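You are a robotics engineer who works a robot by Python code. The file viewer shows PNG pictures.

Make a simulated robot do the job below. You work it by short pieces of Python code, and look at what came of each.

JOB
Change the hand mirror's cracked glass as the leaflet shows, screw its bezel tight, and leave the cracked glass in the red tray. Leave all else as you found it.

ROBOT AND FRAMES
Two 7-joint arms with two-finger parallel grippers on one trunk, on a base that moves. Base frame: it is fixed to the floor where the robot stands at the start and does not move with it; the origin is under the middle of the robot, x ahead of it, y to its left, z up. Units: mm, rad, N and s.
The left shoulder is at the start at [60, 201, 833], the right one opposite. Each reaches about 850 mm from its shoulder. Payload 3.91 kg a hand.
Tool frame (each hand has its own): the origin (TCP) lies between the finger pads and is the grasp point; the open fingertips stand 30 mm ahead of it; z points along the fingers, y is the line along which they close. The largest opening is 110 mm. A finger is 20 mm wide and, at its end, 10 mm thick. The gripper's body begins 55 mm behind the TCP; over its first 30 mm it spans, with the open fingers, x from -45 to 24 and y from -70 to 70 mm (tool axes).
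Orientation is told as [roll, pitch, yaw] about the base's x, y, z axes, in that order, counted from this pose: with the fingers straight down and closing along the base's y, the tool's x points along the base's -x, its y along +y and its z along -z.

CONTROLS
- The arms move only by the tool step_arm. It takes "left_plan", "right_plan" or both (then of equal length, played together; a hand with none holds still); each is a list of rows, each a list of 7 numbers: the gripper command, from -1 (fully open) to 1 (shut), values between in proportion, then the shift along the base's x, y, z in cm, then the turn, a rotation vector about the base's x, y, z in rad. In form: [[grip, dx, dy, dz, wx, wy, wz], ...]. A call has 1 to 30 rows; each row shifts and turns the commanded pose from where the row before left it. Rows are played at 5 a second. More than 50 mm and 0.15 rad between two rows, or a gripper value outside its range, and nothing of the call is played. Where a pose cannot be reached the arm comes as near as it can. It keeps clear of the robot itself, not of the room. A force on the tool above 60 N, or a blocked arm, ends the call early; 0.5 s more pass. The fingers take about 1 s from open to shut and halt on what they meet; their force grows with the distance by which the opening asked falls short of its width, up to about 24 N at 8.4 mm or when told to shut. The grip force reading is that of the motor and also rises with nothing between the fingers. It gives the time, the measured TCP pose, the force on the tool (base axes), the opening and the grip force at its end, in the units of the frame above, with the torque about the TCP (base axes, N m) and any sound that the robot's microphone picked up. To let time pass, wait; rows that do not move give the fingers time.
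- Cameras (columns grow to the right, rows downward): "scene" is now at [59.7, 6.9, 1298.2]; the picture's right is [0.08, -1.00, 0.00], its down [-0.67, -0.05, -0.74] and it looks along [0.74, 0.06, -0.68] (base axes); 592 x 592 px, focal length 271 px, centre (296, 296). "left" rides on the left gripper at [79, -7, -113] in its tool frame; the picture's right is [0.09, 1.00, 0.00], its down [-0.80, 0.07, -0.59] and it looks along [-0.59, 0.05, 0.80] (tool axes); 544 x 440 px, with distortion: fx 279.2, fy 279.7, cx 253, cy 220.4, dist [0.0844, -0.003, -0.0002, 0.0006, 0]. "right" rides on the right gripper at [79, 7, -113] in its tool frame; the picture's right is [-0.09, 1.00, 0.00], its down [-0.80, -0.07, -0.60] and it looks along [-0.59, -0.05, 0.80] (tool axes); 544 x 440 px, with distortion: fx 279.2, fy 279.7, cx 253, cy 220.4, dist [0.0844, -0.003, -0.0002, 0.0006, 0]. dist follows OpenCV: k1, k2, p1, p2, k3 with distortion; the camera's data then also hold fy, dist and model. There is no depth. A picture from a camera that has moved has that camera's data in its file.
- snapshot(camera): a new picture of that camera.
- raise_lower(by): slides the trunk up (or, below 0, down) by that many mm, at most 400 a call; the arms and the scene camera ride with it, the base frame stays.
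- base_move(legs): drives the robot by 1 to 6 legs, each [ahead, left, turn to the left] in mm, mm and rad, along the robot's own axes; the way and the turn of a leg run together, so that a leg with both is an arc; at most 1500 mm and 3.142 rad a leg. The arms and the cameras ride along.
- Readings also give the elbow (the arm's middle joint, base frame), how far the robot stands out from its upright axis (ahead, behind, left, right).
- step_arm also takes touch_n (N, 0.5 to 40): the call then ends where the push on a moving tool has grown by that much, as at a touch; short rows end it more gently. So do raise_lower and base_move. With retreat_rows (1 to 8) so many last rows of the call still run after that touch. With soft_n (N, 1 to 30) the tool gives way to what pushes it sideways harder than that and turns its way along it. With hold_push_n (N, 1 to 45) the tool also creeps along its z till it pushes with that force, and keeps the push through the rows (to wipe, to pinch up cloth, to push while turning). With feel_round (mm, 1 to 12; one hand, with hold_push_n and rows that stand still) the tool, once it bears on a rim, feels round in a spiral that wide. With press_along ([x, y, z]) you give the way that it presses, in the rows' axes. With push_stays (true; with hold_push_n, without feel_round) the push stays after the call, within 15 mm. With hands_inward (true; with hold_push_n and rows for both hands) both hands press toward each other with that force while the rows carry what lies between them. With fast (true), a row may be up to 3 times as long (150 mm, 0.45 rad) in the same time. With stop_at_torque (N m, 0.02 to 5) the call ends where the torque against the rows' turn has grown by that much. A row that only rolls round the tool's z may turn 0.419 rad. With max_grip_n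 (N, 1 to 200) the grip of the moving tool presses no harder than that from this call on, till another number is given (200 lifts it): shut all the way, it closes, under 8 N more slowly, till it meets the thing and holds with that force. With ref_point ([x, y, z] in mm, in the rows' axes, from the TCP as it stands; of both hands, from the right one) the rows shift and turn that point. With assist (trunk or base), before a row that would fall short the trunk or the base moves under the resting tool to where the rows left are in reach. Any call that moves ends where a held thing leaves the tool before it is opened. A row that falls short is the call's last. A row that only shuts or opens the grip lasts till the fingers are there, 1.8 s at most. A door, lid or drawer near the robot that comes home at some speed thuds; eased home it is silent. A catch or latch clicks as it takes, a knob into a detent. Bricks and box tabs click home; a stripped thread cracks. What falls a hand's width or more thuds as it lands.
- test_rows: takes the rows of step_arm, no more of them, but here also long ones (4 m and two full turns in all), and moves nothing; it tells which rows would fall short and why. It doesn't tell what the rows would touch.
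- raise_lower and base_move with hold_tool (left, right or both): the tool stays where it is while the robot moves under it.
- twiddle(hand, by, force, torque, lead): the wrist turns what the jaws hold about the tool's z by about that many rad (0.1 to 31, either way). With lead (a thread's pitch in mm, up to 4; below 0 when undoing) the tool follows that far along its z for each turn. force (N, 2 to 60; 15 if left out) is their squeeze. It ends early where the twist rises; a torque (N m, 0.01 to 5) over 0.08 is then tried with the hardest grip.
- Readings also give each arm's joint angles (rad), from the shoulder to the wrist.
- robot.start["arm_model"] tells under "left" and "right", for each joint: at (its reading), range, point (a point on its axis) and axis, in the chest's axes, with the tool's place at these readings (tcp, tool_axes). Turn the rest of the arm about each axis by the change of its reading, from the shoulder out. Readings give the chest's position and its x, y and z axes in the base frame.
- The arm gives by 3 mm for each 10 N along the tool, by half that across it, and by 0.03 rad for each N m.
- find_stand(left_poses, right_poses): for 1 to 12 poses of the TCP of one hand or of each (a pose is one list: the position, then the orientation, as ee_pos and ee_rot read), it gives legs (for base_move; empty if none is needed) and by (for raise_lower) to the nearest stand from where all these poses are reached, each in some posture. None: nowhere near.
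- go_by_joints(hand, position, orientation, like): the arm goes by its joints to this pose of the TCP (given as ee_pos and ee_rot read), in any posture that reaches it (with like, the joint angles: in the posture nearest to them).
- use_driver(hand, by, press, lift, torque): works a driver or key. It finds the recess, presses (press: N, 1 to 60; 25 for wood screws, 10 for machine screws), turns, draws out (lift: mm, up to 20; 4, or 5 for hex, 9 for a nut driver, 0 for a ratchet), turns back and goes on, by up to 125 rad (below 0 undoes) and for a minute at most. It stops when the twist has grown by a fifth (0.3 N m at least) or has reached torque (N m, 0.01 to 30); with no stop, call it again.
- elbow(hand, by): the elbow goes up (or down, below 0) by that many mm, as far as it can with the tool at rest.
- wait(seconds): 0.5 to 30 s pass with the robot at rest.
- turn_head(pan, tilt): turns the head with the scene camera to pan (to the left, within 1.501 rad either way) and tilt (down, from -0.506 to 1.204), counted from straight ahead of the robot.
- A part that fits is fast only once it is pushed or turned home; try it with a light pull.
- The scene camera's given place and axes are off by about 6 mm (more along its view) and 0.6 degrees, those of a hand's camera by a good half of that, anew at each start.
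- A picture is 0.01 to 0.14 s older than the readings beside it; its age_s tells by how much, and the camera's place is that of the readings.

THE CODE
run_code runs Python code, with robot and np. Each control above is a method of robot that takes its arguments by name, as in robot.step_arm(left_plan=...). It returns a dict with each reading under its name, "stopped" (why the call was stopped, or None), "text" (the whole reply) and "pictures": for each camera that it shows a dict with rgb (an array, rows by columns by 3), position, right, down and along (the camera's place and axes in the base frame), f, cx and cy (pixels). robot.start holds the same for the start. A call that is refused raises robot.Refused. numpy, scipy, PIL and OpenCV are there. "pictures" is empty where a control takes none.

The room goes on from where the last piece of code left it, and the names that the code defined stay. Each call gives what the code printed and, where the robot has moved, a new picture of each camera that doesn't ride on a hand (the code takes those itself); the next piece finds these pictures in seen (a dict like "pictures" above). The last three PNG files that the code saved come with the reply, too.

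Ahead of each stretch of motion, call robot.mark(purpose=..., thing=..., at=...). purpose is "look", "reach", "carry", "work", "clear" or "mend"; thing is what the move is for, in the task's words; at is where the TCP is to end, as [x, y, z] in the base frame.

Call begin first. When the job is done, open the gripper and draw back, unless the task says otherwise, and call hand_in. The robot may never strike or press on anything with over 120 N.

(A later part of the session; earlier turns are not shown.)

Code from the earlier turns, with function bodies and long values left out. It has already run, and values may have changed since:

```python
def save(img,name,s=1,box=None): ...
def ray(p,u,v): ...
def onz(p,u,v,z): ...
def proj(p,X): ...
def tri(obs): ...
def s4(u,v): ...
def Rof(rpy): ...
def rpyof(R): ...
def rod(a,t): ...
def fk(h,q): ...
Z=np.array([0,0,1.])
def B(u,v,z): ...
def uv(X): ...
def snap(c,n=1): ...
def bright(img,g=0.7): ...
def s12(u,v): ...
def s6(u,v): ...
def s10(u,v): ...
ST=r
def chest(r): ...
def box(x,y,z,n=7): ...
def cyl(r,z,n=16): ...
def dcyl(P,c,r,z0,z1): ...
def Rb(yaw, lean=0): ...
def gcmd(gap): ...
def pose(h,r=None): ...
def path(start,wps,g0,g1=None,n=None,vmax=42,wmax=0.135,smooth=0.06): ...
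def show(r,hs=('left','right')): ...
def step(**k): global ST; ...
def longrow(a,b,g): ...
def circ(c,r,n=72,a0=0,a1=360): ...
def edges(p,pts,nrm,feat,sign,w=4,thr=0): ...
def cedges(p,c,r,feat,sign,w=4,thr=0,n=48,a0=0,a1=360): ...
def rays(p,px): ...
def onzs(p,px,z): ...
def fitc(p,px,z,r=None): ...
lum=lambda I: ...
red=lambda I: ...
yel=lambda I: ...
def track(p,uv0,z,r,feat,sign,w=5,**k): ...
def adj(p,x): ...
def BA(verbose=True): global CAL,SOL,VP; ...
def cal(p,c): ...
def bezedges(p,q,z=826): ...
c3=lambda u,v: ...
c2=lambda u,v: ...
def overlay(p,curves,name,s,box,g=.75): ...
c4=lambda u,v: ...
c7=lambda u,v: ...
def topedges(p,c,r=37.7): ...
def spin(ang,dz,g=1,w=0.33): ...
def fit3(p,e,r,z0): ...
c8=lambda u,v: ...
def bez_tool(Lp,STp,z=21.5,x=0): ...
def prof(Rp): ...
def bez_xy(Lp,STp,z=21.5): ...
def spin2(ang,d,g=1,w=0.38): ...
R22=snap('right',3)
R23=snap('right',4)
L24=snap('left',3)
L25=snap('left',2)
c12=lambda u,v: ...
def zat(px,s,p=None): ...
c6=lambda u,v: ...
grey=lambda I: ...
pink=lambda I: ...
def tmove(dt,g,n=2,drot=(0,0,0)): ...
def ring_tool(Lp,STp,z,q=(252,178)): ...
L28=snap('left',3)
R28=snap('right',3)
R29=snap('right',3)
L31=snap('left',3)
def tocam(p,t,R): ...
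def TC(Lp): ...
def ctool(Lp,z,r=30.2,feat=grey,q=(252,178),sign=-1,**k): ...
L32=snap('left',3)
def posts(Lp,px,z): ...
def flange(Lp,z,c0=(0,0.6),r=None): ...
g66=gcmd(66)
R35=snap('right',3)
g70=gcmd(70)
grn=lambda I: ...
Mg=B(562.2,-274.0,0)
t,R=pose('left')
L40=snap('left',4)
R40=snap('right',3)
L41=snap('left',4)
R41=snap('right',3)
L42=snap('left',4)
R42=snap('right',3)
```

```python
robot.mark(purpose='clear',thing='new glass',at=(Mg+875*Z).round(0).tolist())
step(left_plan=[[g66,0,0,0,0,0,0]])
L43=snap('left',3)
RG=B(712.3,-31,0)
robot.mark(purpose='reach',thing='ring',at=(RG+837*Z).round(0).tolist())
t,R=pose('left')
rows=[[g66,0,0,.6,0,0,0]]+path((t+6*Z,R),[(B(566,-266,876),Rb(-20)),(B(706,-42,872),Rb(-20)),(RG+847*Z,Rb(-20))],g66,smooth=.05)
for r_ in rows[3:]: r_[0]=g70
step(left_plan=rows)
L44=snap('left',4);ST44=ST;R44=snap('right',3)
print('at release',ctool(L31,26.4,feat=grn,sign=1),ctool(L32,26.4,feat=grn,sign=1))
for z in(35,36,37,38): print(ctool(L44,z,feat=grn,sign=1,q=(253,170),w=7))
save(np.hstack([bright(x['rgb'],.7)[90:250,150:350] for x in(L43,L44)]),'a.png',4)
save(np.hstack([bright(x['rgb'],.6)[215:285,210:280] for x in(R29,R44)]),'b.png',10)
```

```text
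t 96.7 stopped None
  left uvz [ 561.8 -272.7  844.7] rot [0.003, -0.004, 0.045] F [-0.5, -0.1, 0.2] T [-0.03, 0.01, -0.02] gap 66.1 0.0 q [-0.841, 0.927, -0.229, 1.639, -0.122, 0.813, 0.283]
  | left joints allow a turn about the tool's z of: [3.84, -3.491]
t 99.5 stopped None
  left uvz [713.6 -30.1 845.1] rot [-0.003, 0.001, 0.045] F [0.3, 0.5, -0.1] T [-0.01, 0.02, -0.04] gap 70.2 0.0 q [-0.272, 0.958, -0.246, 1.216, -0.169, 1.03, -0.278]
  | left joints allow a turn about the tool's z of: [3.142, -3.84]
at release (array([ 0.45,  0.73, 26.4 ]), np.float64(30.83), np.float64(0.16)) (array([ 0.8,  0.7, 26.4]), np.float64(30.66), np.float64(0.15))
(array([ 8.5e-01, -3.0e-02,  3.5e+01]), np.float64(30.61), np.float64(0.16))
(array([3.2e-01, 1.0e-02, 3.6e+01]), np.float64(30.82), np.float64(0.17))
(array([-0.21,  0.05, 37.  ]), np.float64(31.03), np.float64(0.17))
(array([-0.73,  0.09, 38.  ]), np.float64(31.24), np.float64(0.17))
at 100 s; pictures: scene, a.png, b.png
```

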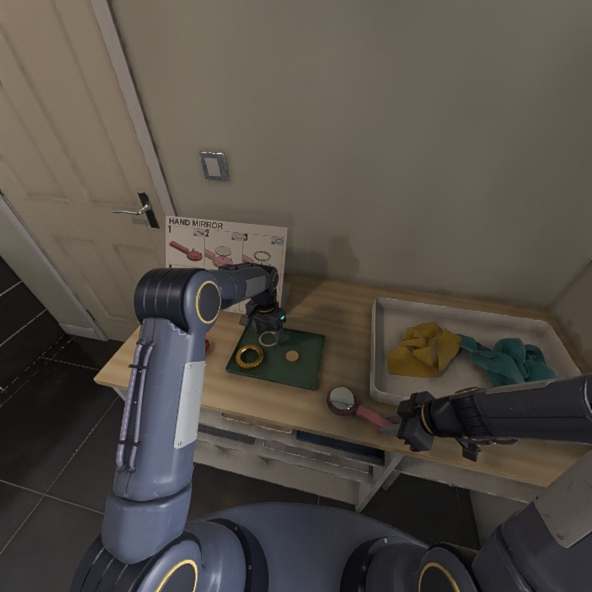

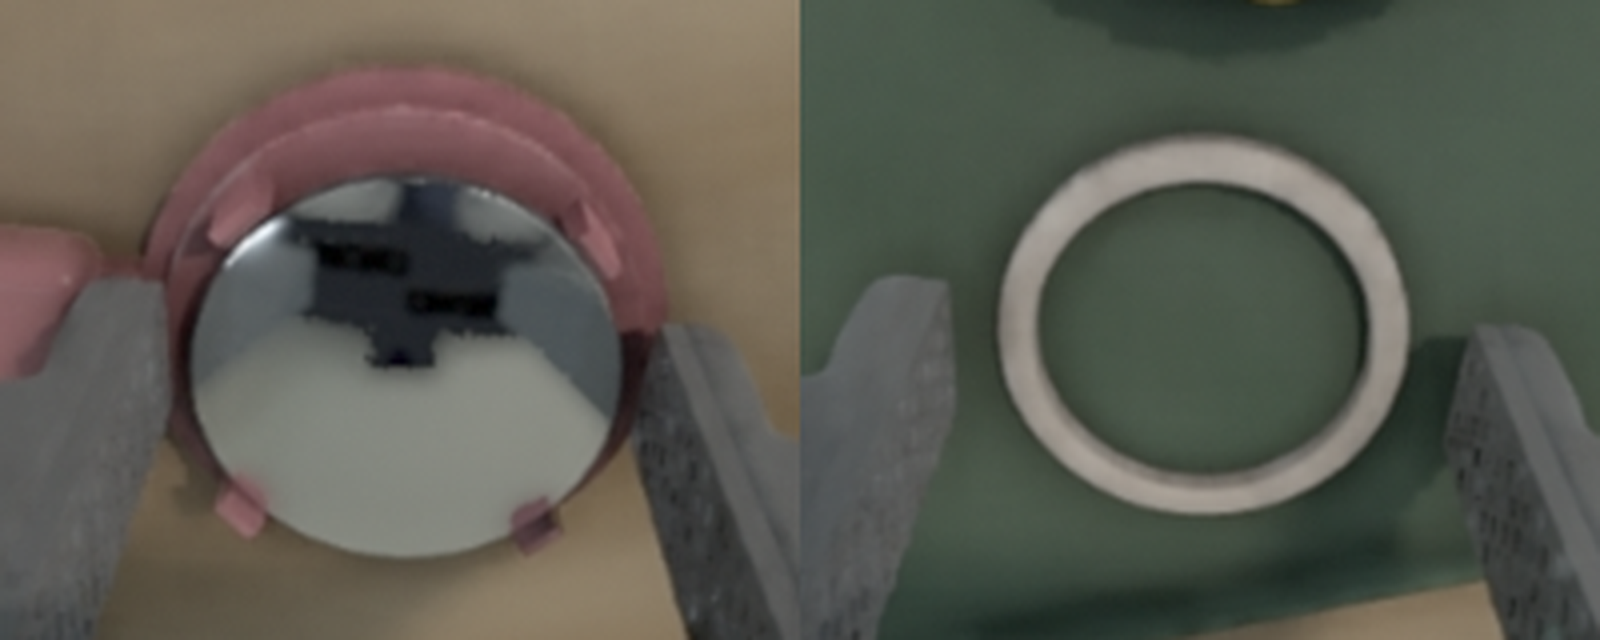

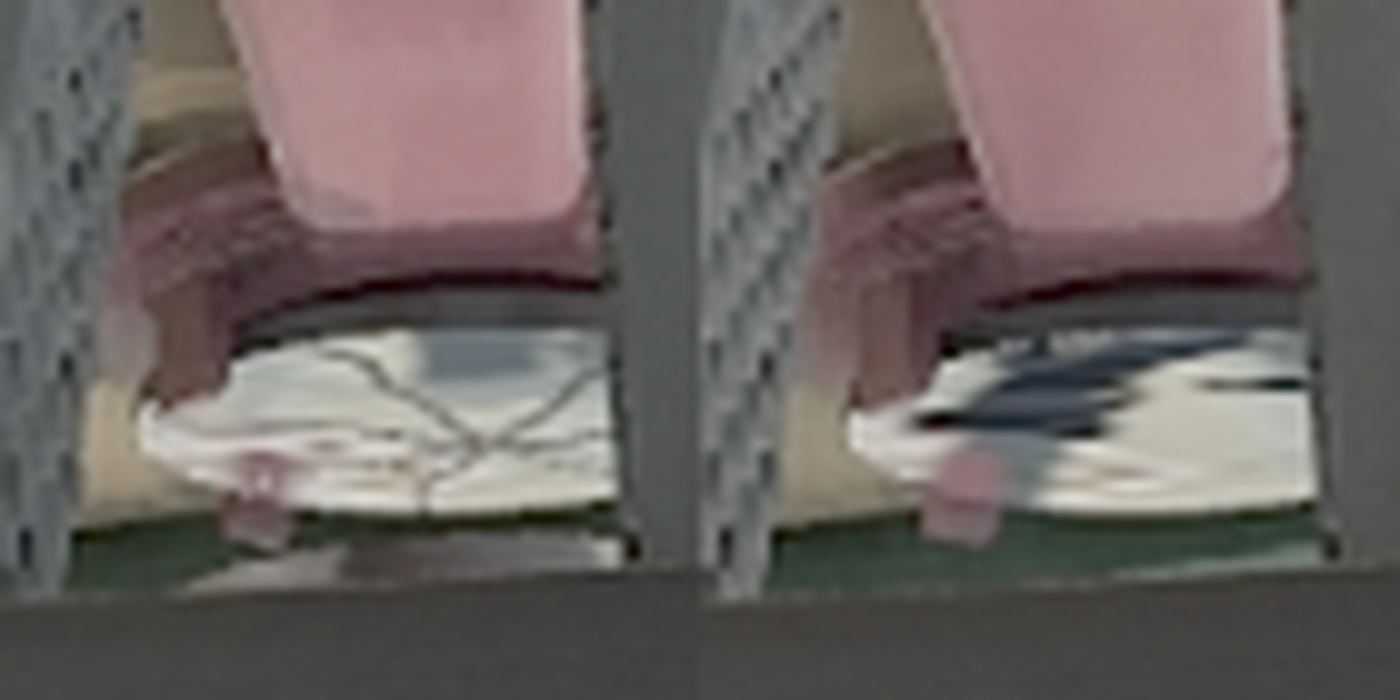

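```python
step(left_plan=tmove([0,-0.7,4],g70,1)+tmove([0,0,5.2],g70,2),touch_n=2.5)
assert not ST['stopped']
step(left_plan=[[1,0,0,0,0,0,0]],max_grip_n=8)
L45=snap('left',4);ST45=ST
c,r_,m=ctool(L45,26.4,feat=grn,sign=1);print(c,r_,m)
assert 58.5<ST['left_finger_gap']<61 and abs(c[0])<3 and r_>30.4
Mr=B(563.3,-274.2,0)+Rb(-20)@np.array([0.45-c[0],0,0])
robot.mark(purpose='carry',thing='ring',at=(Mr+850*Z).round(0).tolist())
t,R=pose('left')
step(left_plan=[[1,0,0,.5,0,0,0]]+path((t+5*Z,R),[(B(706,-40,872),Rb(-20)),(B(570,-264,875),Rb(-20)),(Mr+858*Z,Rb(-20))],1,smooth=.05))
L46=snap('left',4);ST46=ST;R46=snap('right',3)
for z in(53,54,55,56):print(flange(L46,z))
print(ctool(L46,26.4,feat=pink,sign=1),ctool(L28,26.4,feat=pink,sign=1))
save(np.hstack([bright(x['rgb'],.7)[90:250,170:340] for x in(L28,L46)]),'a.png',4)
save(np.hstack([bright(x['rgb'],.6)[215:285,210:280] for x in(R28,R46)]),'b.png',10)
```

```text
t 100.6 stopped None
  left uvz [712.4 -30.4 836.5] rot [-0.003, 0.001, 0.045] F [0.1, 1.2, -0.7] T [-0.01, 0.03, -0.01] gap 70.2 0.0 q [-0.269, 0.972, -0.246, 1.223, -0.169, 1.011, -0.276]
  | left joints allow a turn about the tool's z of: [3.142, -3.84]
t 102.0 stopped None
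  left uvz [713.5 -30.9 837.5] rot [0.0, 0.004, 0.045] F [0.0, -0.2, 0.0] T [-0.01, -0.01, 0.03] gap 60.1 7.0 q [-0.269, 0.976, -0.246, 1.215, -0.169, 1.019, -0.276]
  | left joints allow a turn about the tool's z of: [3.142, -3.84]
[ 0.18  0.66 26.4 ] 30.72 0.22
t 104.6 stopped None
  left uvz [ 563.  -274.9  857.4] rot [-0.001, -0.001, 0.041] F [-0.3, 0.5, 0.0] T [-0.01, 0.03, 0.0] gap 60.1 6.9 q [-0.848, 0.902, -0.223, 1.628, -0.122, 0.848, 0.283]
  | left joints allow a turn about the tool's z of: [3.84, -3.491]
(array([ 0.23,  2.91, 53.  ]), np.float64(38.78), np.float64(0.1), 40)
(array([-0.27,  2.97, 54.  ]), np.float64(39.03), np.float64(0.1), 40)
(array([-0.72,  3.01, 55.  ]), np.float64(39.25), np.float64(0.1), 40)
(array([-1.18,  3.06, 56.  ]), np.float64(39.48), np.float64(0.1), 40)
(array([ 1.81,  0.68, 26.4 ]), np.float64(31.46), np.float64(0.45)) (array([ 0.86,  0.53, 26.4 ]), np.float64(30.56), np.float64(0.29))
at 105 s; pictures: scene, a.png, b.png
```

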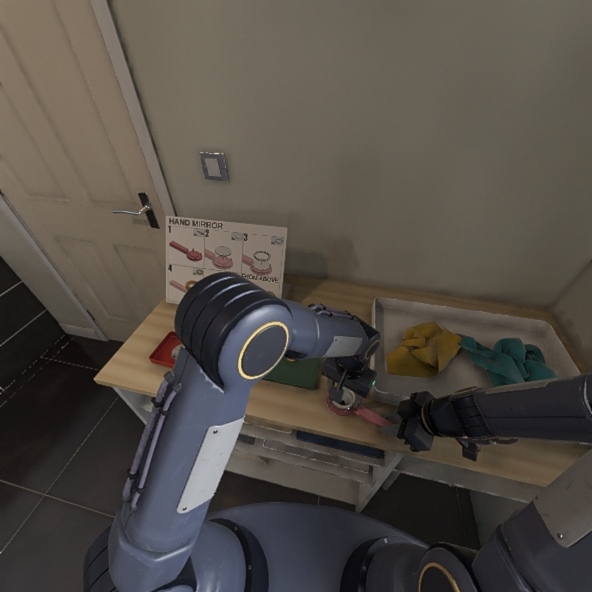

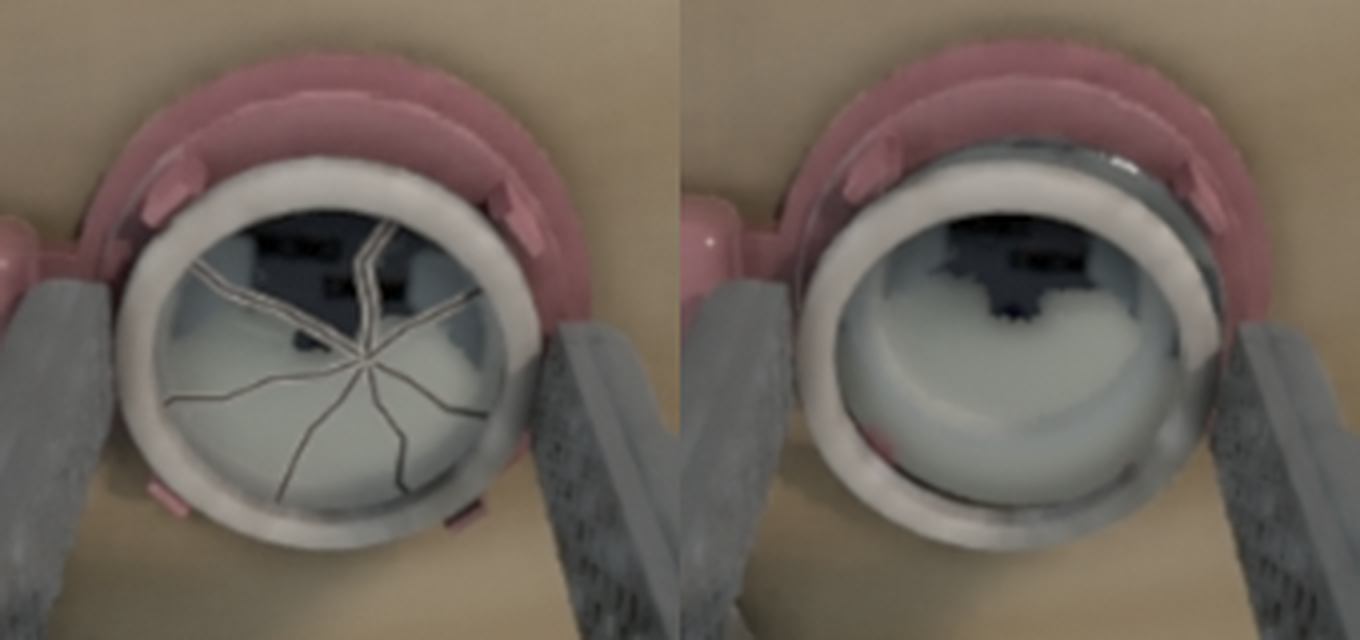

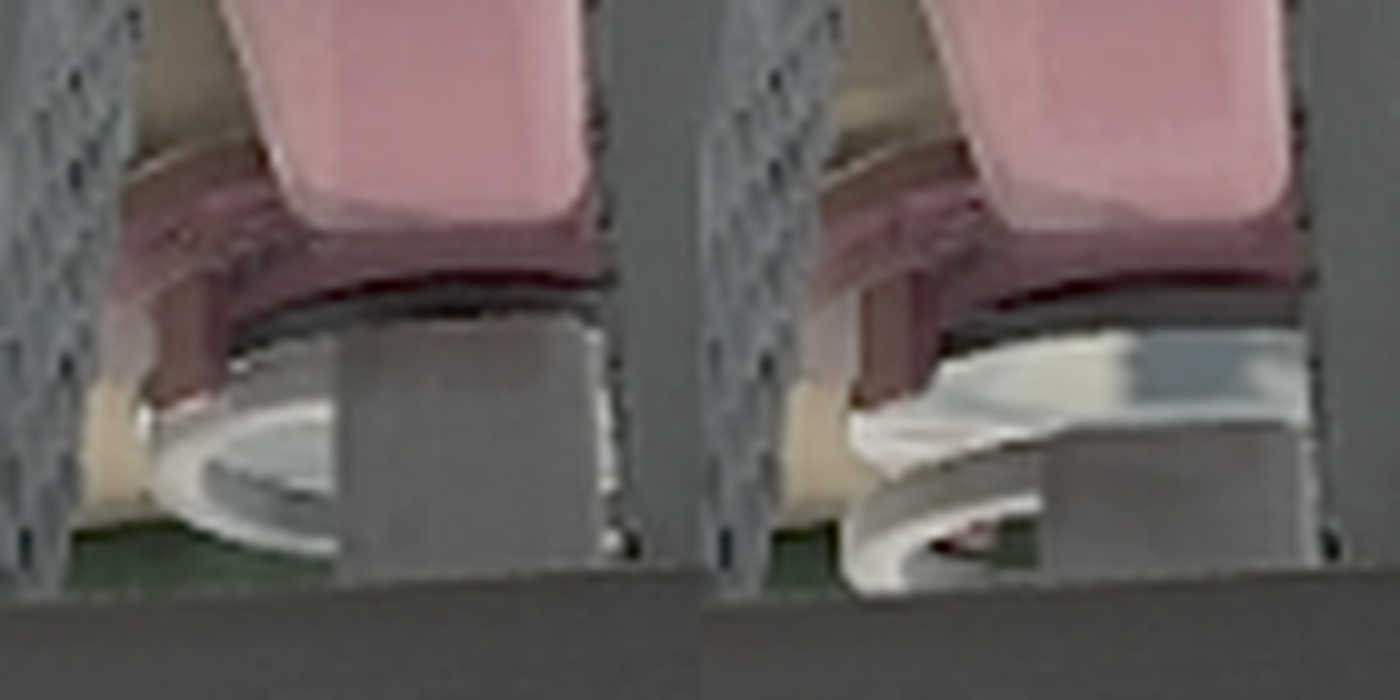

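```python
step(left_plan=tmove([0,2.4,5],1,2),touch_n=2)
L47=snap('left',3);c,r_,m,_=flange(L47,51.5);print(c,r_)
d=c[:2]-[-1.3,0.7];print(d)
assert np.abs(d).max()<1.2
step(left_plan=tmove([d[0],d[1],0.3],1,1)+tmove([0,0,7.2],1,6),touch_n=2)
L48=snap('left',4);ST48=ST;R48=snap('right',3)
for z in(46,47,48):print(flange(L48,z))
save(np.hstack([bright(x['rgb'],.7)[90:250,170:340] for x in(L28,L48)]),'a.png',4)
save(np.hstack([bright(x['rgb'],.6)[215:285,210:280] for x in(R28,R48)]),'b.png',10)
```

```text
t 105.4 stopped None
  left uvz [ 562.6 -273.1  852. ] rot [-0.002, -0.001, 0.041] F [-0.1, -0.4, -0.1] T [0.01, -0.01, 0.02] gap 60.1 7.1 q [-0.84, 0.909, -0.223, 1.632, -0.124, 0.836, 0.278]
  | left joints allow a turn about the tool's z of: [3.84, -3.491]
[-1.68  0.9  51.5 ] 39.91
[-0.38  0.2 ]
t 106.6 stopped stopped in row 3 (left hand): the force on the tool changed by as much as was asked; the commanded pose now lies on the row's line, as far along as the tool got
  left uvz [ 563.6 -271.5  852.7] rot [-0.002, -0.001, 0.041] F [-0.3, 0.3, 0.6] T [-0.02, -0.06, -0.01] gap 60.1 7.2 q [-0.838, 0.911, -0.223, 1.632, -0.124, 0.834, 0.276]
  | left joints allow a turn about the tool's z of: [3.84, -3.491]
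  | stopped in row 3 (left hand): the force on the tool changed by as much as was asked; the commanded pose now lies on the row's line, as far along as the tool got
(array([ 0.64, -0.25, 46.  ]), np.float64(38.9), np.float64(0.15), 40)
(array([ 0.14, -0.22, 47.  ]), np.float64(39.15), np.float64(0.15), 40)
(array([-0.34, -0.18, 48.  ]), np.float64(39.39), np.float64(0.15), 40)
at 107 s; pictures: scene, a.png, b.png
```

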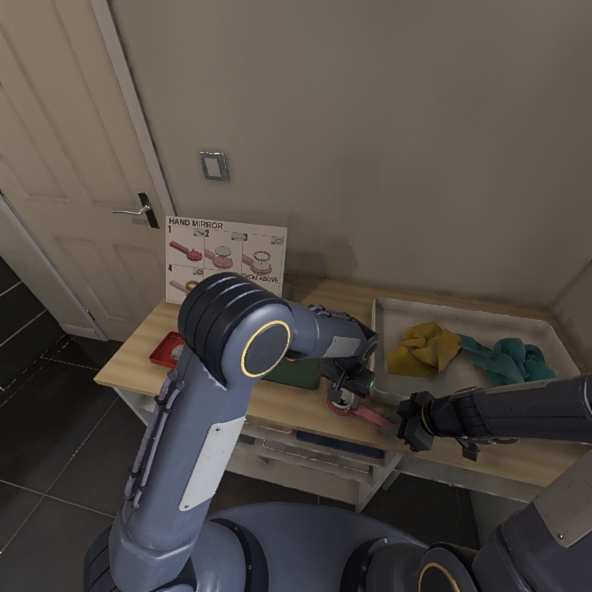

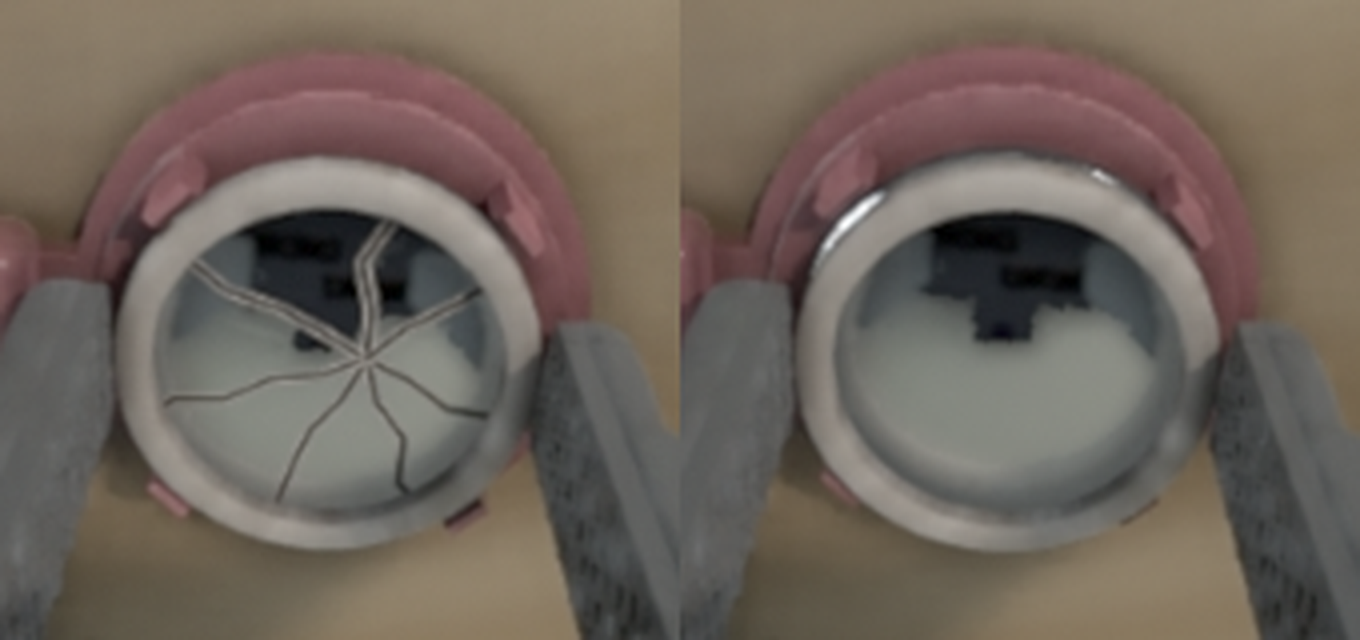

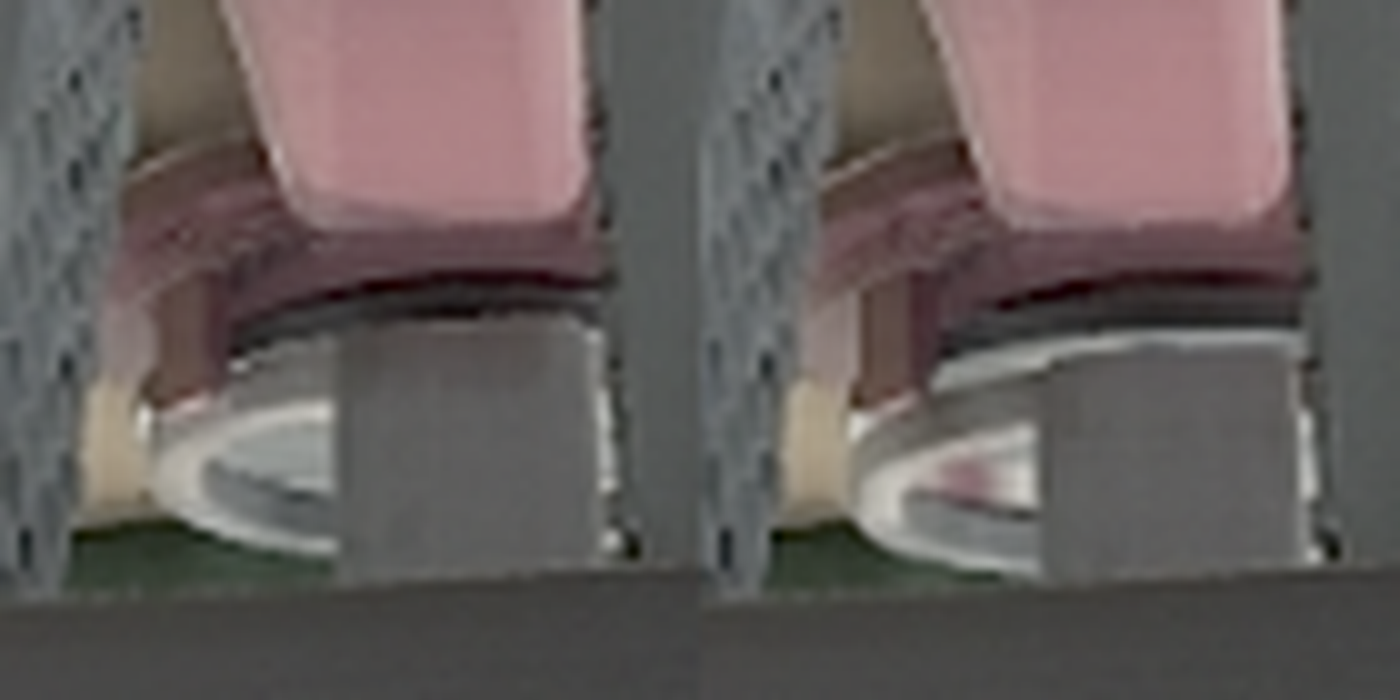

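```python
step(left_plan=tmove([0.45,-0.9,-0.3],1,1)+[[1,0,0,0,0,0,0]])
L49=snap('left',3);c,r_,m,_=flange(L49,49.7);print(c,r_)
d=c[:2]-[-1.5,0.7];print(d)
assert np.abs(d).max()<1.2
step(left_plan=tmove([d[0]*.7,d[1]*.7,0.1],1,1)+tmove([0,0,5],1,5),touch_n=2)
L50=snap('left',4);ST50=ST;R50=snap('right',3)
for z in(46,47,48):print(flange(L50,z))
save(np.hstack([bright(x['rgb'],.7)[90:250,170:340] for x in(L28,L50)]),'a.png',4)
save(np.hstack([bright(x['rgb'],.6)[215:285,210:280] for x in(R28,R50)]),'b.png',10)
```

```text
t 107.0 stopped None
  left uvz [ 563.6 -271.5  852.8] rot [-0.002, -0.001, 0.041] F [0.6, 0.4, 0.3] T [-0.02, -0.02, 0.02] gap 60.1 6.8 q [-0.838, 0.911, -0.223, 1.632, -0.124, 0.834, 0.276]
  | left joints allow a turn about the tool's z of: [3.84, -3.491]
[-0.96 -0.07 49.7 ] 39.65
[ 0.54 -0.77]
t 108.2 stopped stopped in row 3 (left hand): the force on the tool changed by as much as was asked; the commanded pose now lies on the row's line, as far along as the tool got
  left uvz [ 562.5 -273.5  851.6] rot [-0.002, -0.001, 0.041] F [-0.2, 0.3, 0.6] T [0.04, 0.02, -0.01] gap 60.1 7.5 q [-0.84, 0.913, -0.223, 1.632, -0.124, 0.833, 0.278]
  | left joints allow a turn about the tool's z of: [3.84, -3.491]
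  | stopped in row 3 (left hand): the force on the tool changed by as much as was asked; the commanded pose now lies on the row's line, as far along as the tool got
(array([ 0.38,  0.75, 46.  ]), np.float64(38.98), np.float64(0.13), 40)
(array([-0.11,  0.79, 47.  ]), np.float64(39.23), np.float64(0.15), 40)
(array([-0.61,  0.83, 48.  ]), np.float64(39.48), np.float64(0.13), 40)
at 108 s; pictures: scene, a.png, b.png
```

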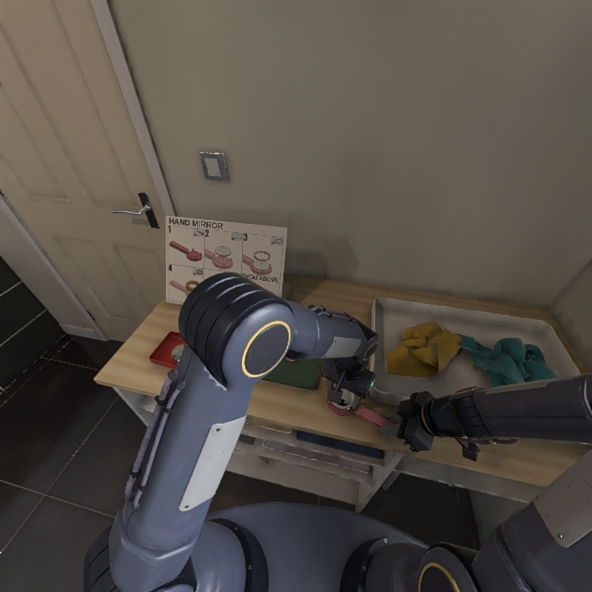

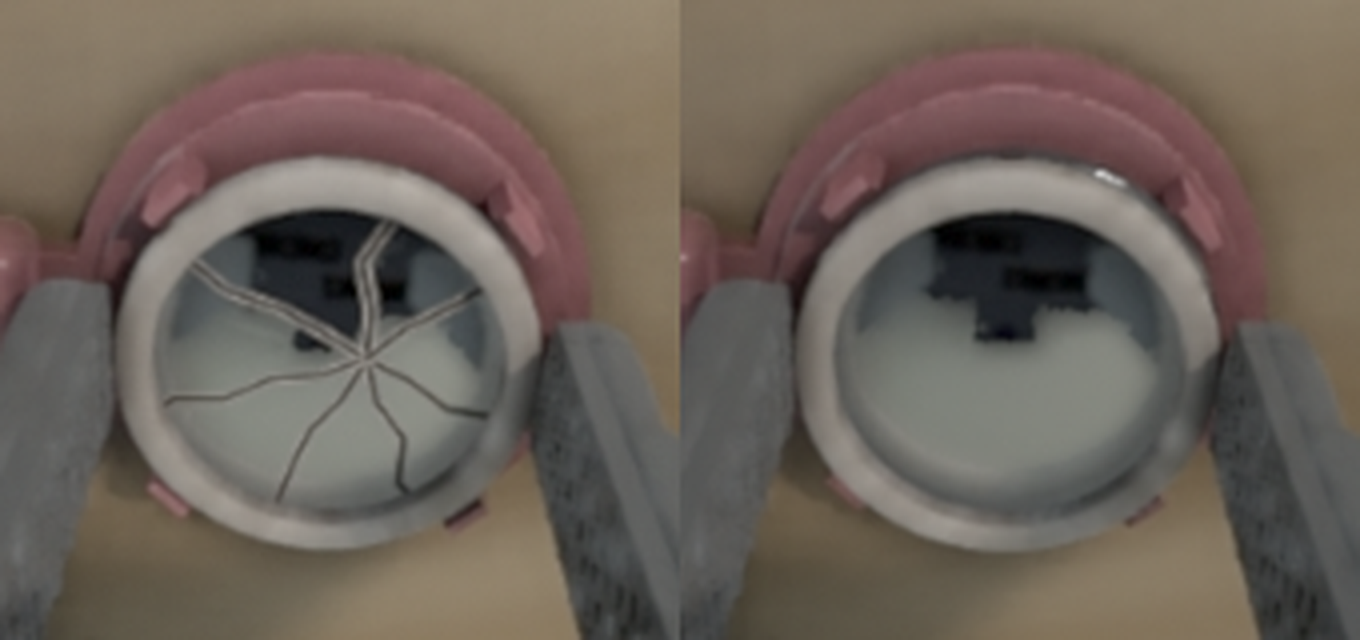

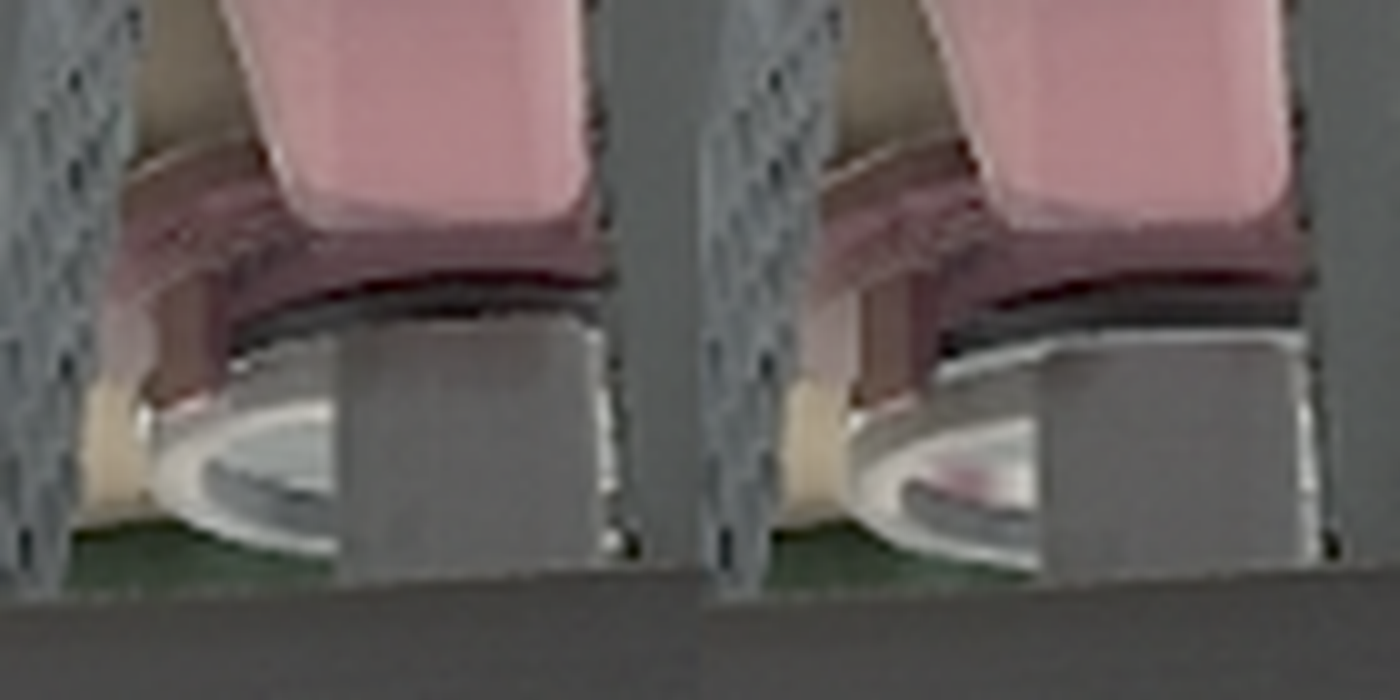

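```python
step(left_plan=tmove([0.3,0,2.7],1,3),touch_n=4.5)
L51=snap('left',4);ST51=ST;R51=snap('right',3)
for z in(46,47,48):print(flange(L51,z))
save(np.hstack([bright(x['rgb'],.7)[90:250,170:340] for x in(L28,L51)]),'a.png',4)
save(np.hstack([bright(x['rgb'],.6)[215:285,210:280] for x in(R28,R51)]),'b.png',10)
```

```text
t 109.0 stopped None
  left uvz [ 562.6 -273.7  849.4] rot [-0.001, -0.001, 0.041] F [-0.7, -0.5, 1.9] T [-0.02, 0.04, 0.0] gap 60.1 7.8 q [-0.84, 0.916, -0.223, 1.632, -0.124, 0.829, 0.279]
  | left joints allow a turn about the tool's z of: [3.84, -3.491]
(array([-0.61,  0.92, 46.  ]), np.float64(39.3), np.float64(0.1), 40)
(array([-1.11,  0.97, 47.  ]), np.float64(39.55), np.float64(0.11), 40)
(array([-1.62,  1.01, 48.  ]), np.float64(39.8), np.float64(0.11), 40)
at 109 s; pictures: scene, a.png, b.png
```

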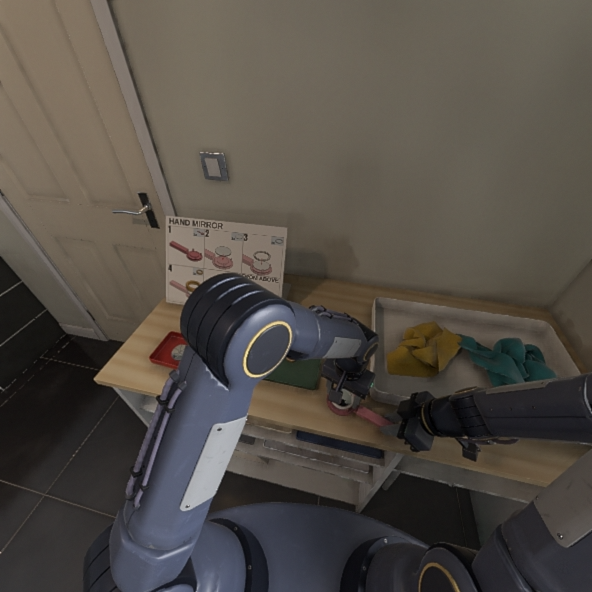

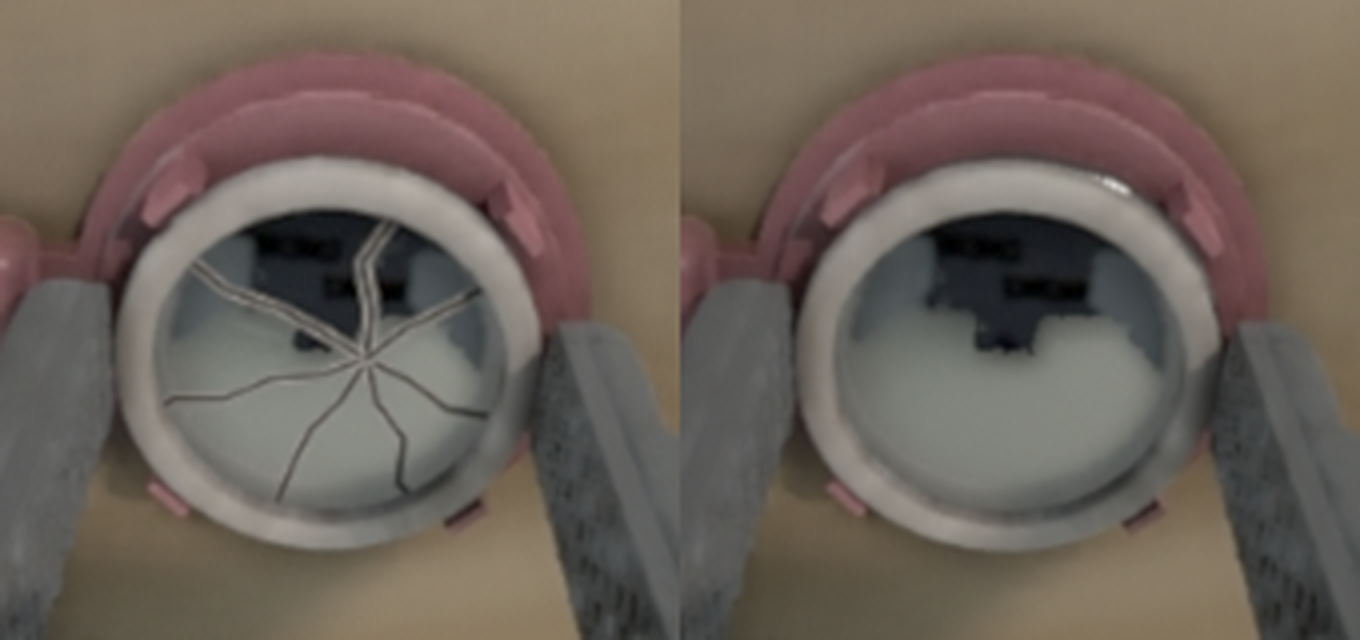

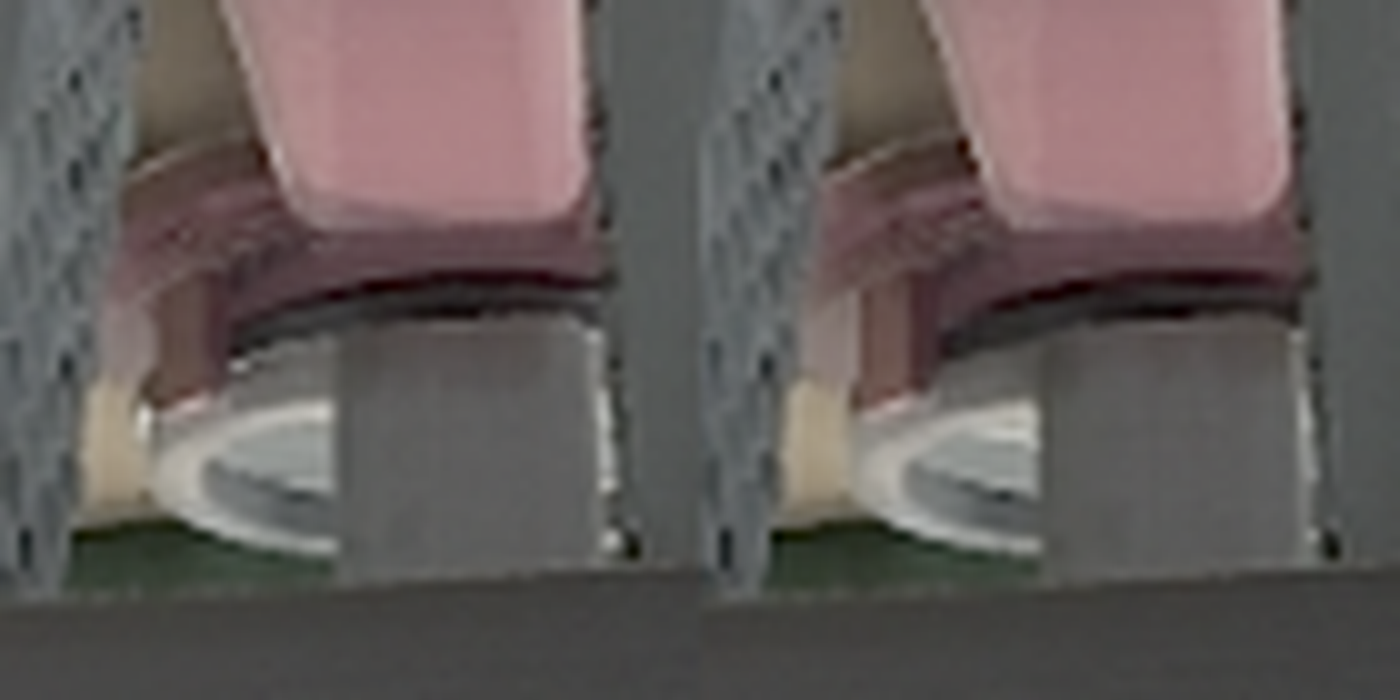

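```python
robot.mark(purpose='clear',thing='ring',at=(Mr+880*Z).round(0).tolist())
step(left_plan=[[g70,0,0,0,0,0,0]])
L52=snap('left',3)
BZ=B(628.8,1.8,0);g88=gcmd(88)
robot.mark(purpose='reach',thing='bezel',at=(BZ+845*Z).round(0).tolist())
t,R=pose('left')
rows=[[g70,0,0,.9,0,0,0]]+path((t+9*Z,R),[(B(565,-265,884),Rb(-14)),(B(627,-8,884),Rb(65)),(BZ+860*Z,Rb(70))],g70,smooth=.04)
for r_ in rows[2:]: r_[0]=g88
step(left_plan=rows)
L53=snap('left',4);ST53=ST;R53=snap('right',4)
def bezel(Lp,z,c0=(0,.6)):
    p=TC(Lp);c=np.array([*c0,z]);rr=27.
    for w in(6,3,2):
        e=cedges(p,c,rr,yel,1,w,2,36,-22.5-95,-22.5+95);c,rr,m=fitc(p,e,z)
    e=cedges(p,c,37.5,yel,-1,3,2,20,-22.5+180-25,-22.5+180+25);far=np.median(np.linalg.norm(onzs(p,e,z)-c,axis=1))
    return c.round(2),round(rr,2),round(m,2),round(far,2)
for x in(L24,L25):print(bezel(x,22))
for z in(35,36,37,38):print(bezel(L53,z))
save(np.hstack([bright(x['rgb'],.7)[90:260,160:350] for x in(L52,L53)]),'a.png',4)
save(np.hstack([bright(x['rgb'],.6)[215:285,210:280] for x in(R23,R53)]),'b.png',10)
```

```text
t 109.8 stopped None
  left uvz [ 562.5 -274.5  849. ] rot [-0.001, 0.001, 0.041] F [0.8, -0.4, -0.4] T [0.0, -0.01, 0.0] gap 69.6 0.1 q [-0.84, 0.918, -0.222, 1.632, -0.124, 0.829, 0.279]
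  | left joints allow a turn about the tool's z of: [3.84, -3.491]
t 114.0 stopped None
  left uvz [6.297e+02 5.000e-01 8.611e+02] rot [-0.002, -0.005, 1.612] F [0.4, 0.5, 0.7] T [0.03, 0.01, 0.01] gap 87.8 0.0 q [-0.534, 0.805, -0.672, 1.602, 0.147, 0.867, 1.007]
  | left joints allow a turn about the tool's z of: [4.712, -2.618]
(array([-0.2 ,  0.34, 22.  ]), np.float64(25.72), np.float64(0.06), np.float64(39.34))
(array([-0.6 ,  0.51, 22.  ]), np.float64(25.83), np.float64(0.08), np.float64(39.4))
(array([ 2.46, -1.7 , 35.  ]), np.float64(25.4), np.float64(0.15), np.float64(39.55))
(array([ 1.95, -1.67, 36.  ]), np.float64(25.57), np.float64(0.15), np.float64(39.51))
(array([ 1.42, -1.64, 37.  ]), np.float64(25.75), np.float64(0.15), np.float64(39.37))
(array([ 0.91, -1.62, 38.  ]), np.float64(25.92), np.float64(0.12), np.float64(37.67))
at 114 s; pictures: scene, a.png, b.png
```

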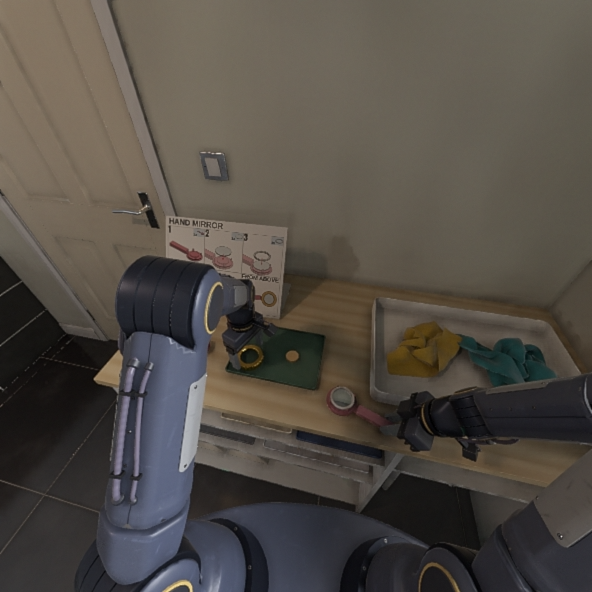

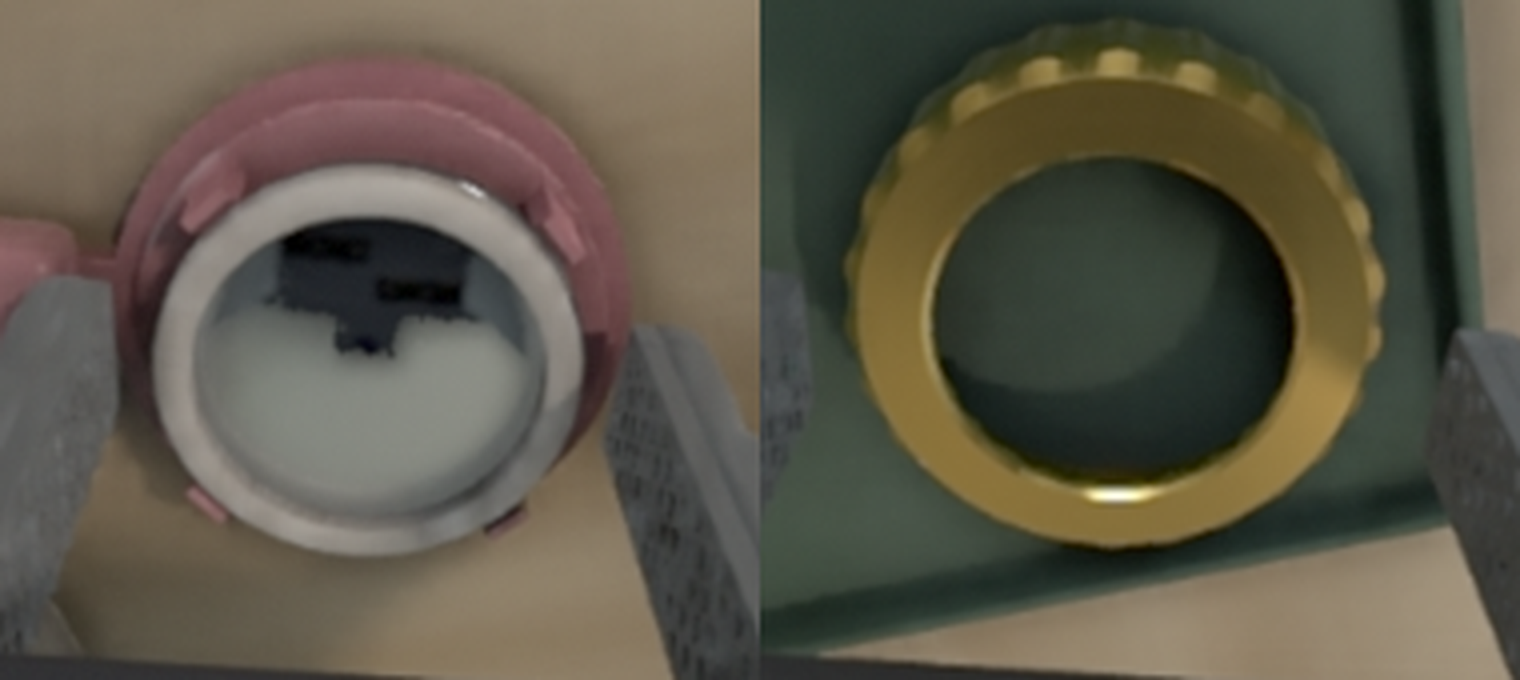

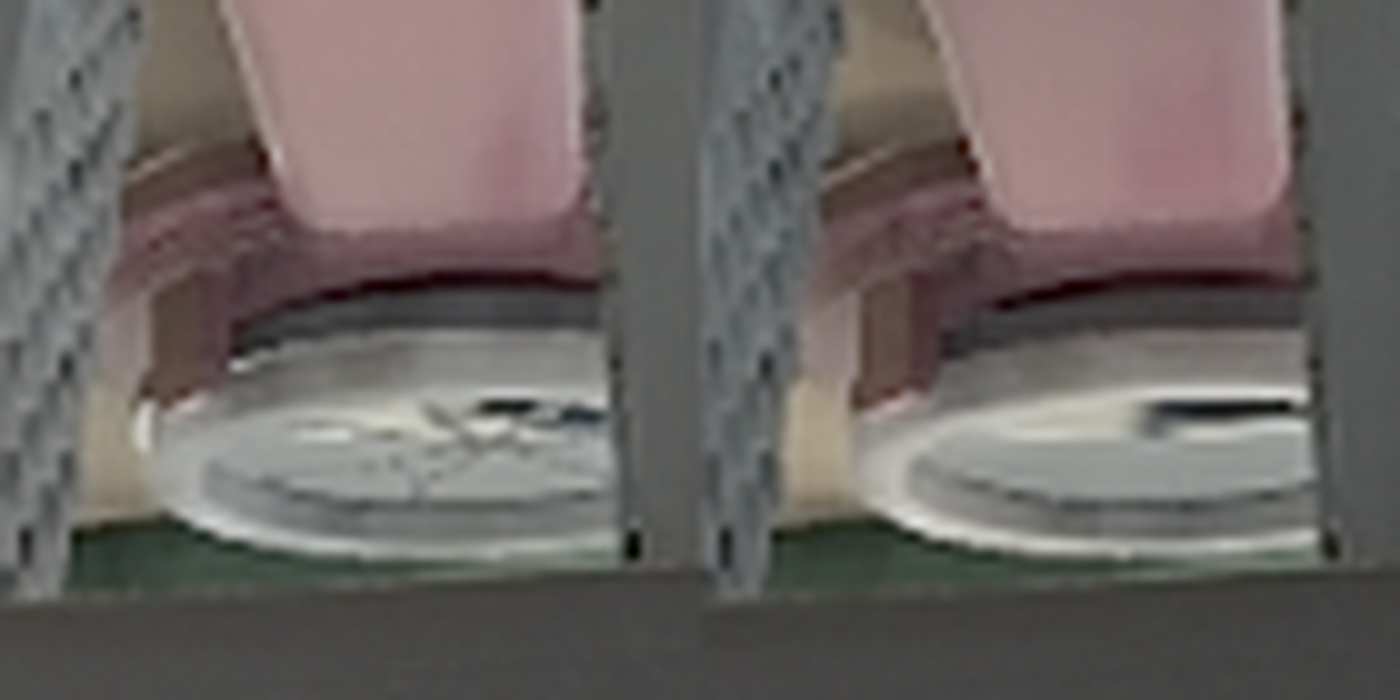

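```python
step(left_plan=tmove([1.0,-2.15,7],g88,1)+tmove([0,0,9],g88,2),touch_n=3)
assert not ST['stopped']
step(left_plan=[[1,0,0,0,0,0,0]],max_grip_n=200)
L54=snap('left',4);ST54=ST
c,r_,m,far=bezel(L54,21.5);print(c,r_,m,far);BZT=c
assert 75<ST['left_finger_gap']<79 and abs(c[0])<2.5
Mb=B(564.3,-274.2,0)
robot.mark(purpose='carry',thing='bezel',at=(Mb+852*Z).round(0).tolist())
t,R=pose('left');Rend=rod(Z,np.radians(90))@R
step(left_plan=[[1,0,0,.6,0,0,0]]+path((t+6*Z,R),[(B(626,-10,892),rod(Z,.1)@R),(B(567,-262,894),rod(Z,1.5)@R),(Mb+870*Z,Rend)],1,smooth=.04))
L55=snap('left',4);ST55=ST;R55=snap('right',4)
for z in(65,66,67,68,69):print(flange(L55,z))
save(bright(L55['rgb'],.7),'a.png',5,(140,70,370,270))
save(np.hstack([bright(x['rgb'],.6)[215:285,210:280] for x in(R22,R55)]),'b.png',10)
```

```text
t 115.1 stopped None
  left uvz [ 6.295e+02 -2.000e-01  8.442e+02] rot [-0.001, -0.005, 1.612] F [-0.2, -0.6, 0.4] T [0.0, -0.01, 0.01] gap 87.8 0.1 q [-0.515, 0.836, -0.658, 1.606, 0.157, 0.831, 1.0]
  | left joints allow a turn about the tool's z of: [4.712, -2.618]
t 116.4 stopped None
  left uvz [ 6.292e+02 -4.000e-01  8.447e+02] rot [-0.001, -0.005, 1.612] F [-0.4, -0.6, 0.3] T [-0.03, 0.02, 0.02] gap 76.1 24.3 q [-0.517, 0.834, -0.658, 1.607, 0.157, 0.833, 1.002]
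  | left joints allow a turn about the tool's z of: [4.712, -2.618]
[ 0.15  0.41 21.5 ] 25.84 0.07 39.33
t 120.6 stopped None
  left uvz [ 567.2 -273.2  870.3] rot [0.0, -0.011, -3.101] F [0.5, -0.5, -1.0] T [0.03, 0.0, 0.0] gap 76.1 23.9 q [-1.285, 1.141, -0.951, 1.597, 0.66, 1.04, 2.838]
  | left joints allow a turn about the tool's z of: [6.283, -0.349]
(array([-1.9 ,  2.42, 65.  ]), np.float64(39.73), np.float64(0.16), 39)
(array([-2.32,  2.45, 66.  ]), np.float64(39.92), np.float64(0.16), 39)
(array([-2.79,  2.5 , 67.  ]), np.float64(40.16), np.float64(0.16), 39)
(array([-3.22,  2.55, 68.  ]), np.float64(40.36), np.float64(0.16), 39)
(array([-3.69,  2.6 , 69.  ]), np.float64(40.61), np.float64(0.17), 39)
at 121 s; pictures: scene, a.png, b.png
```

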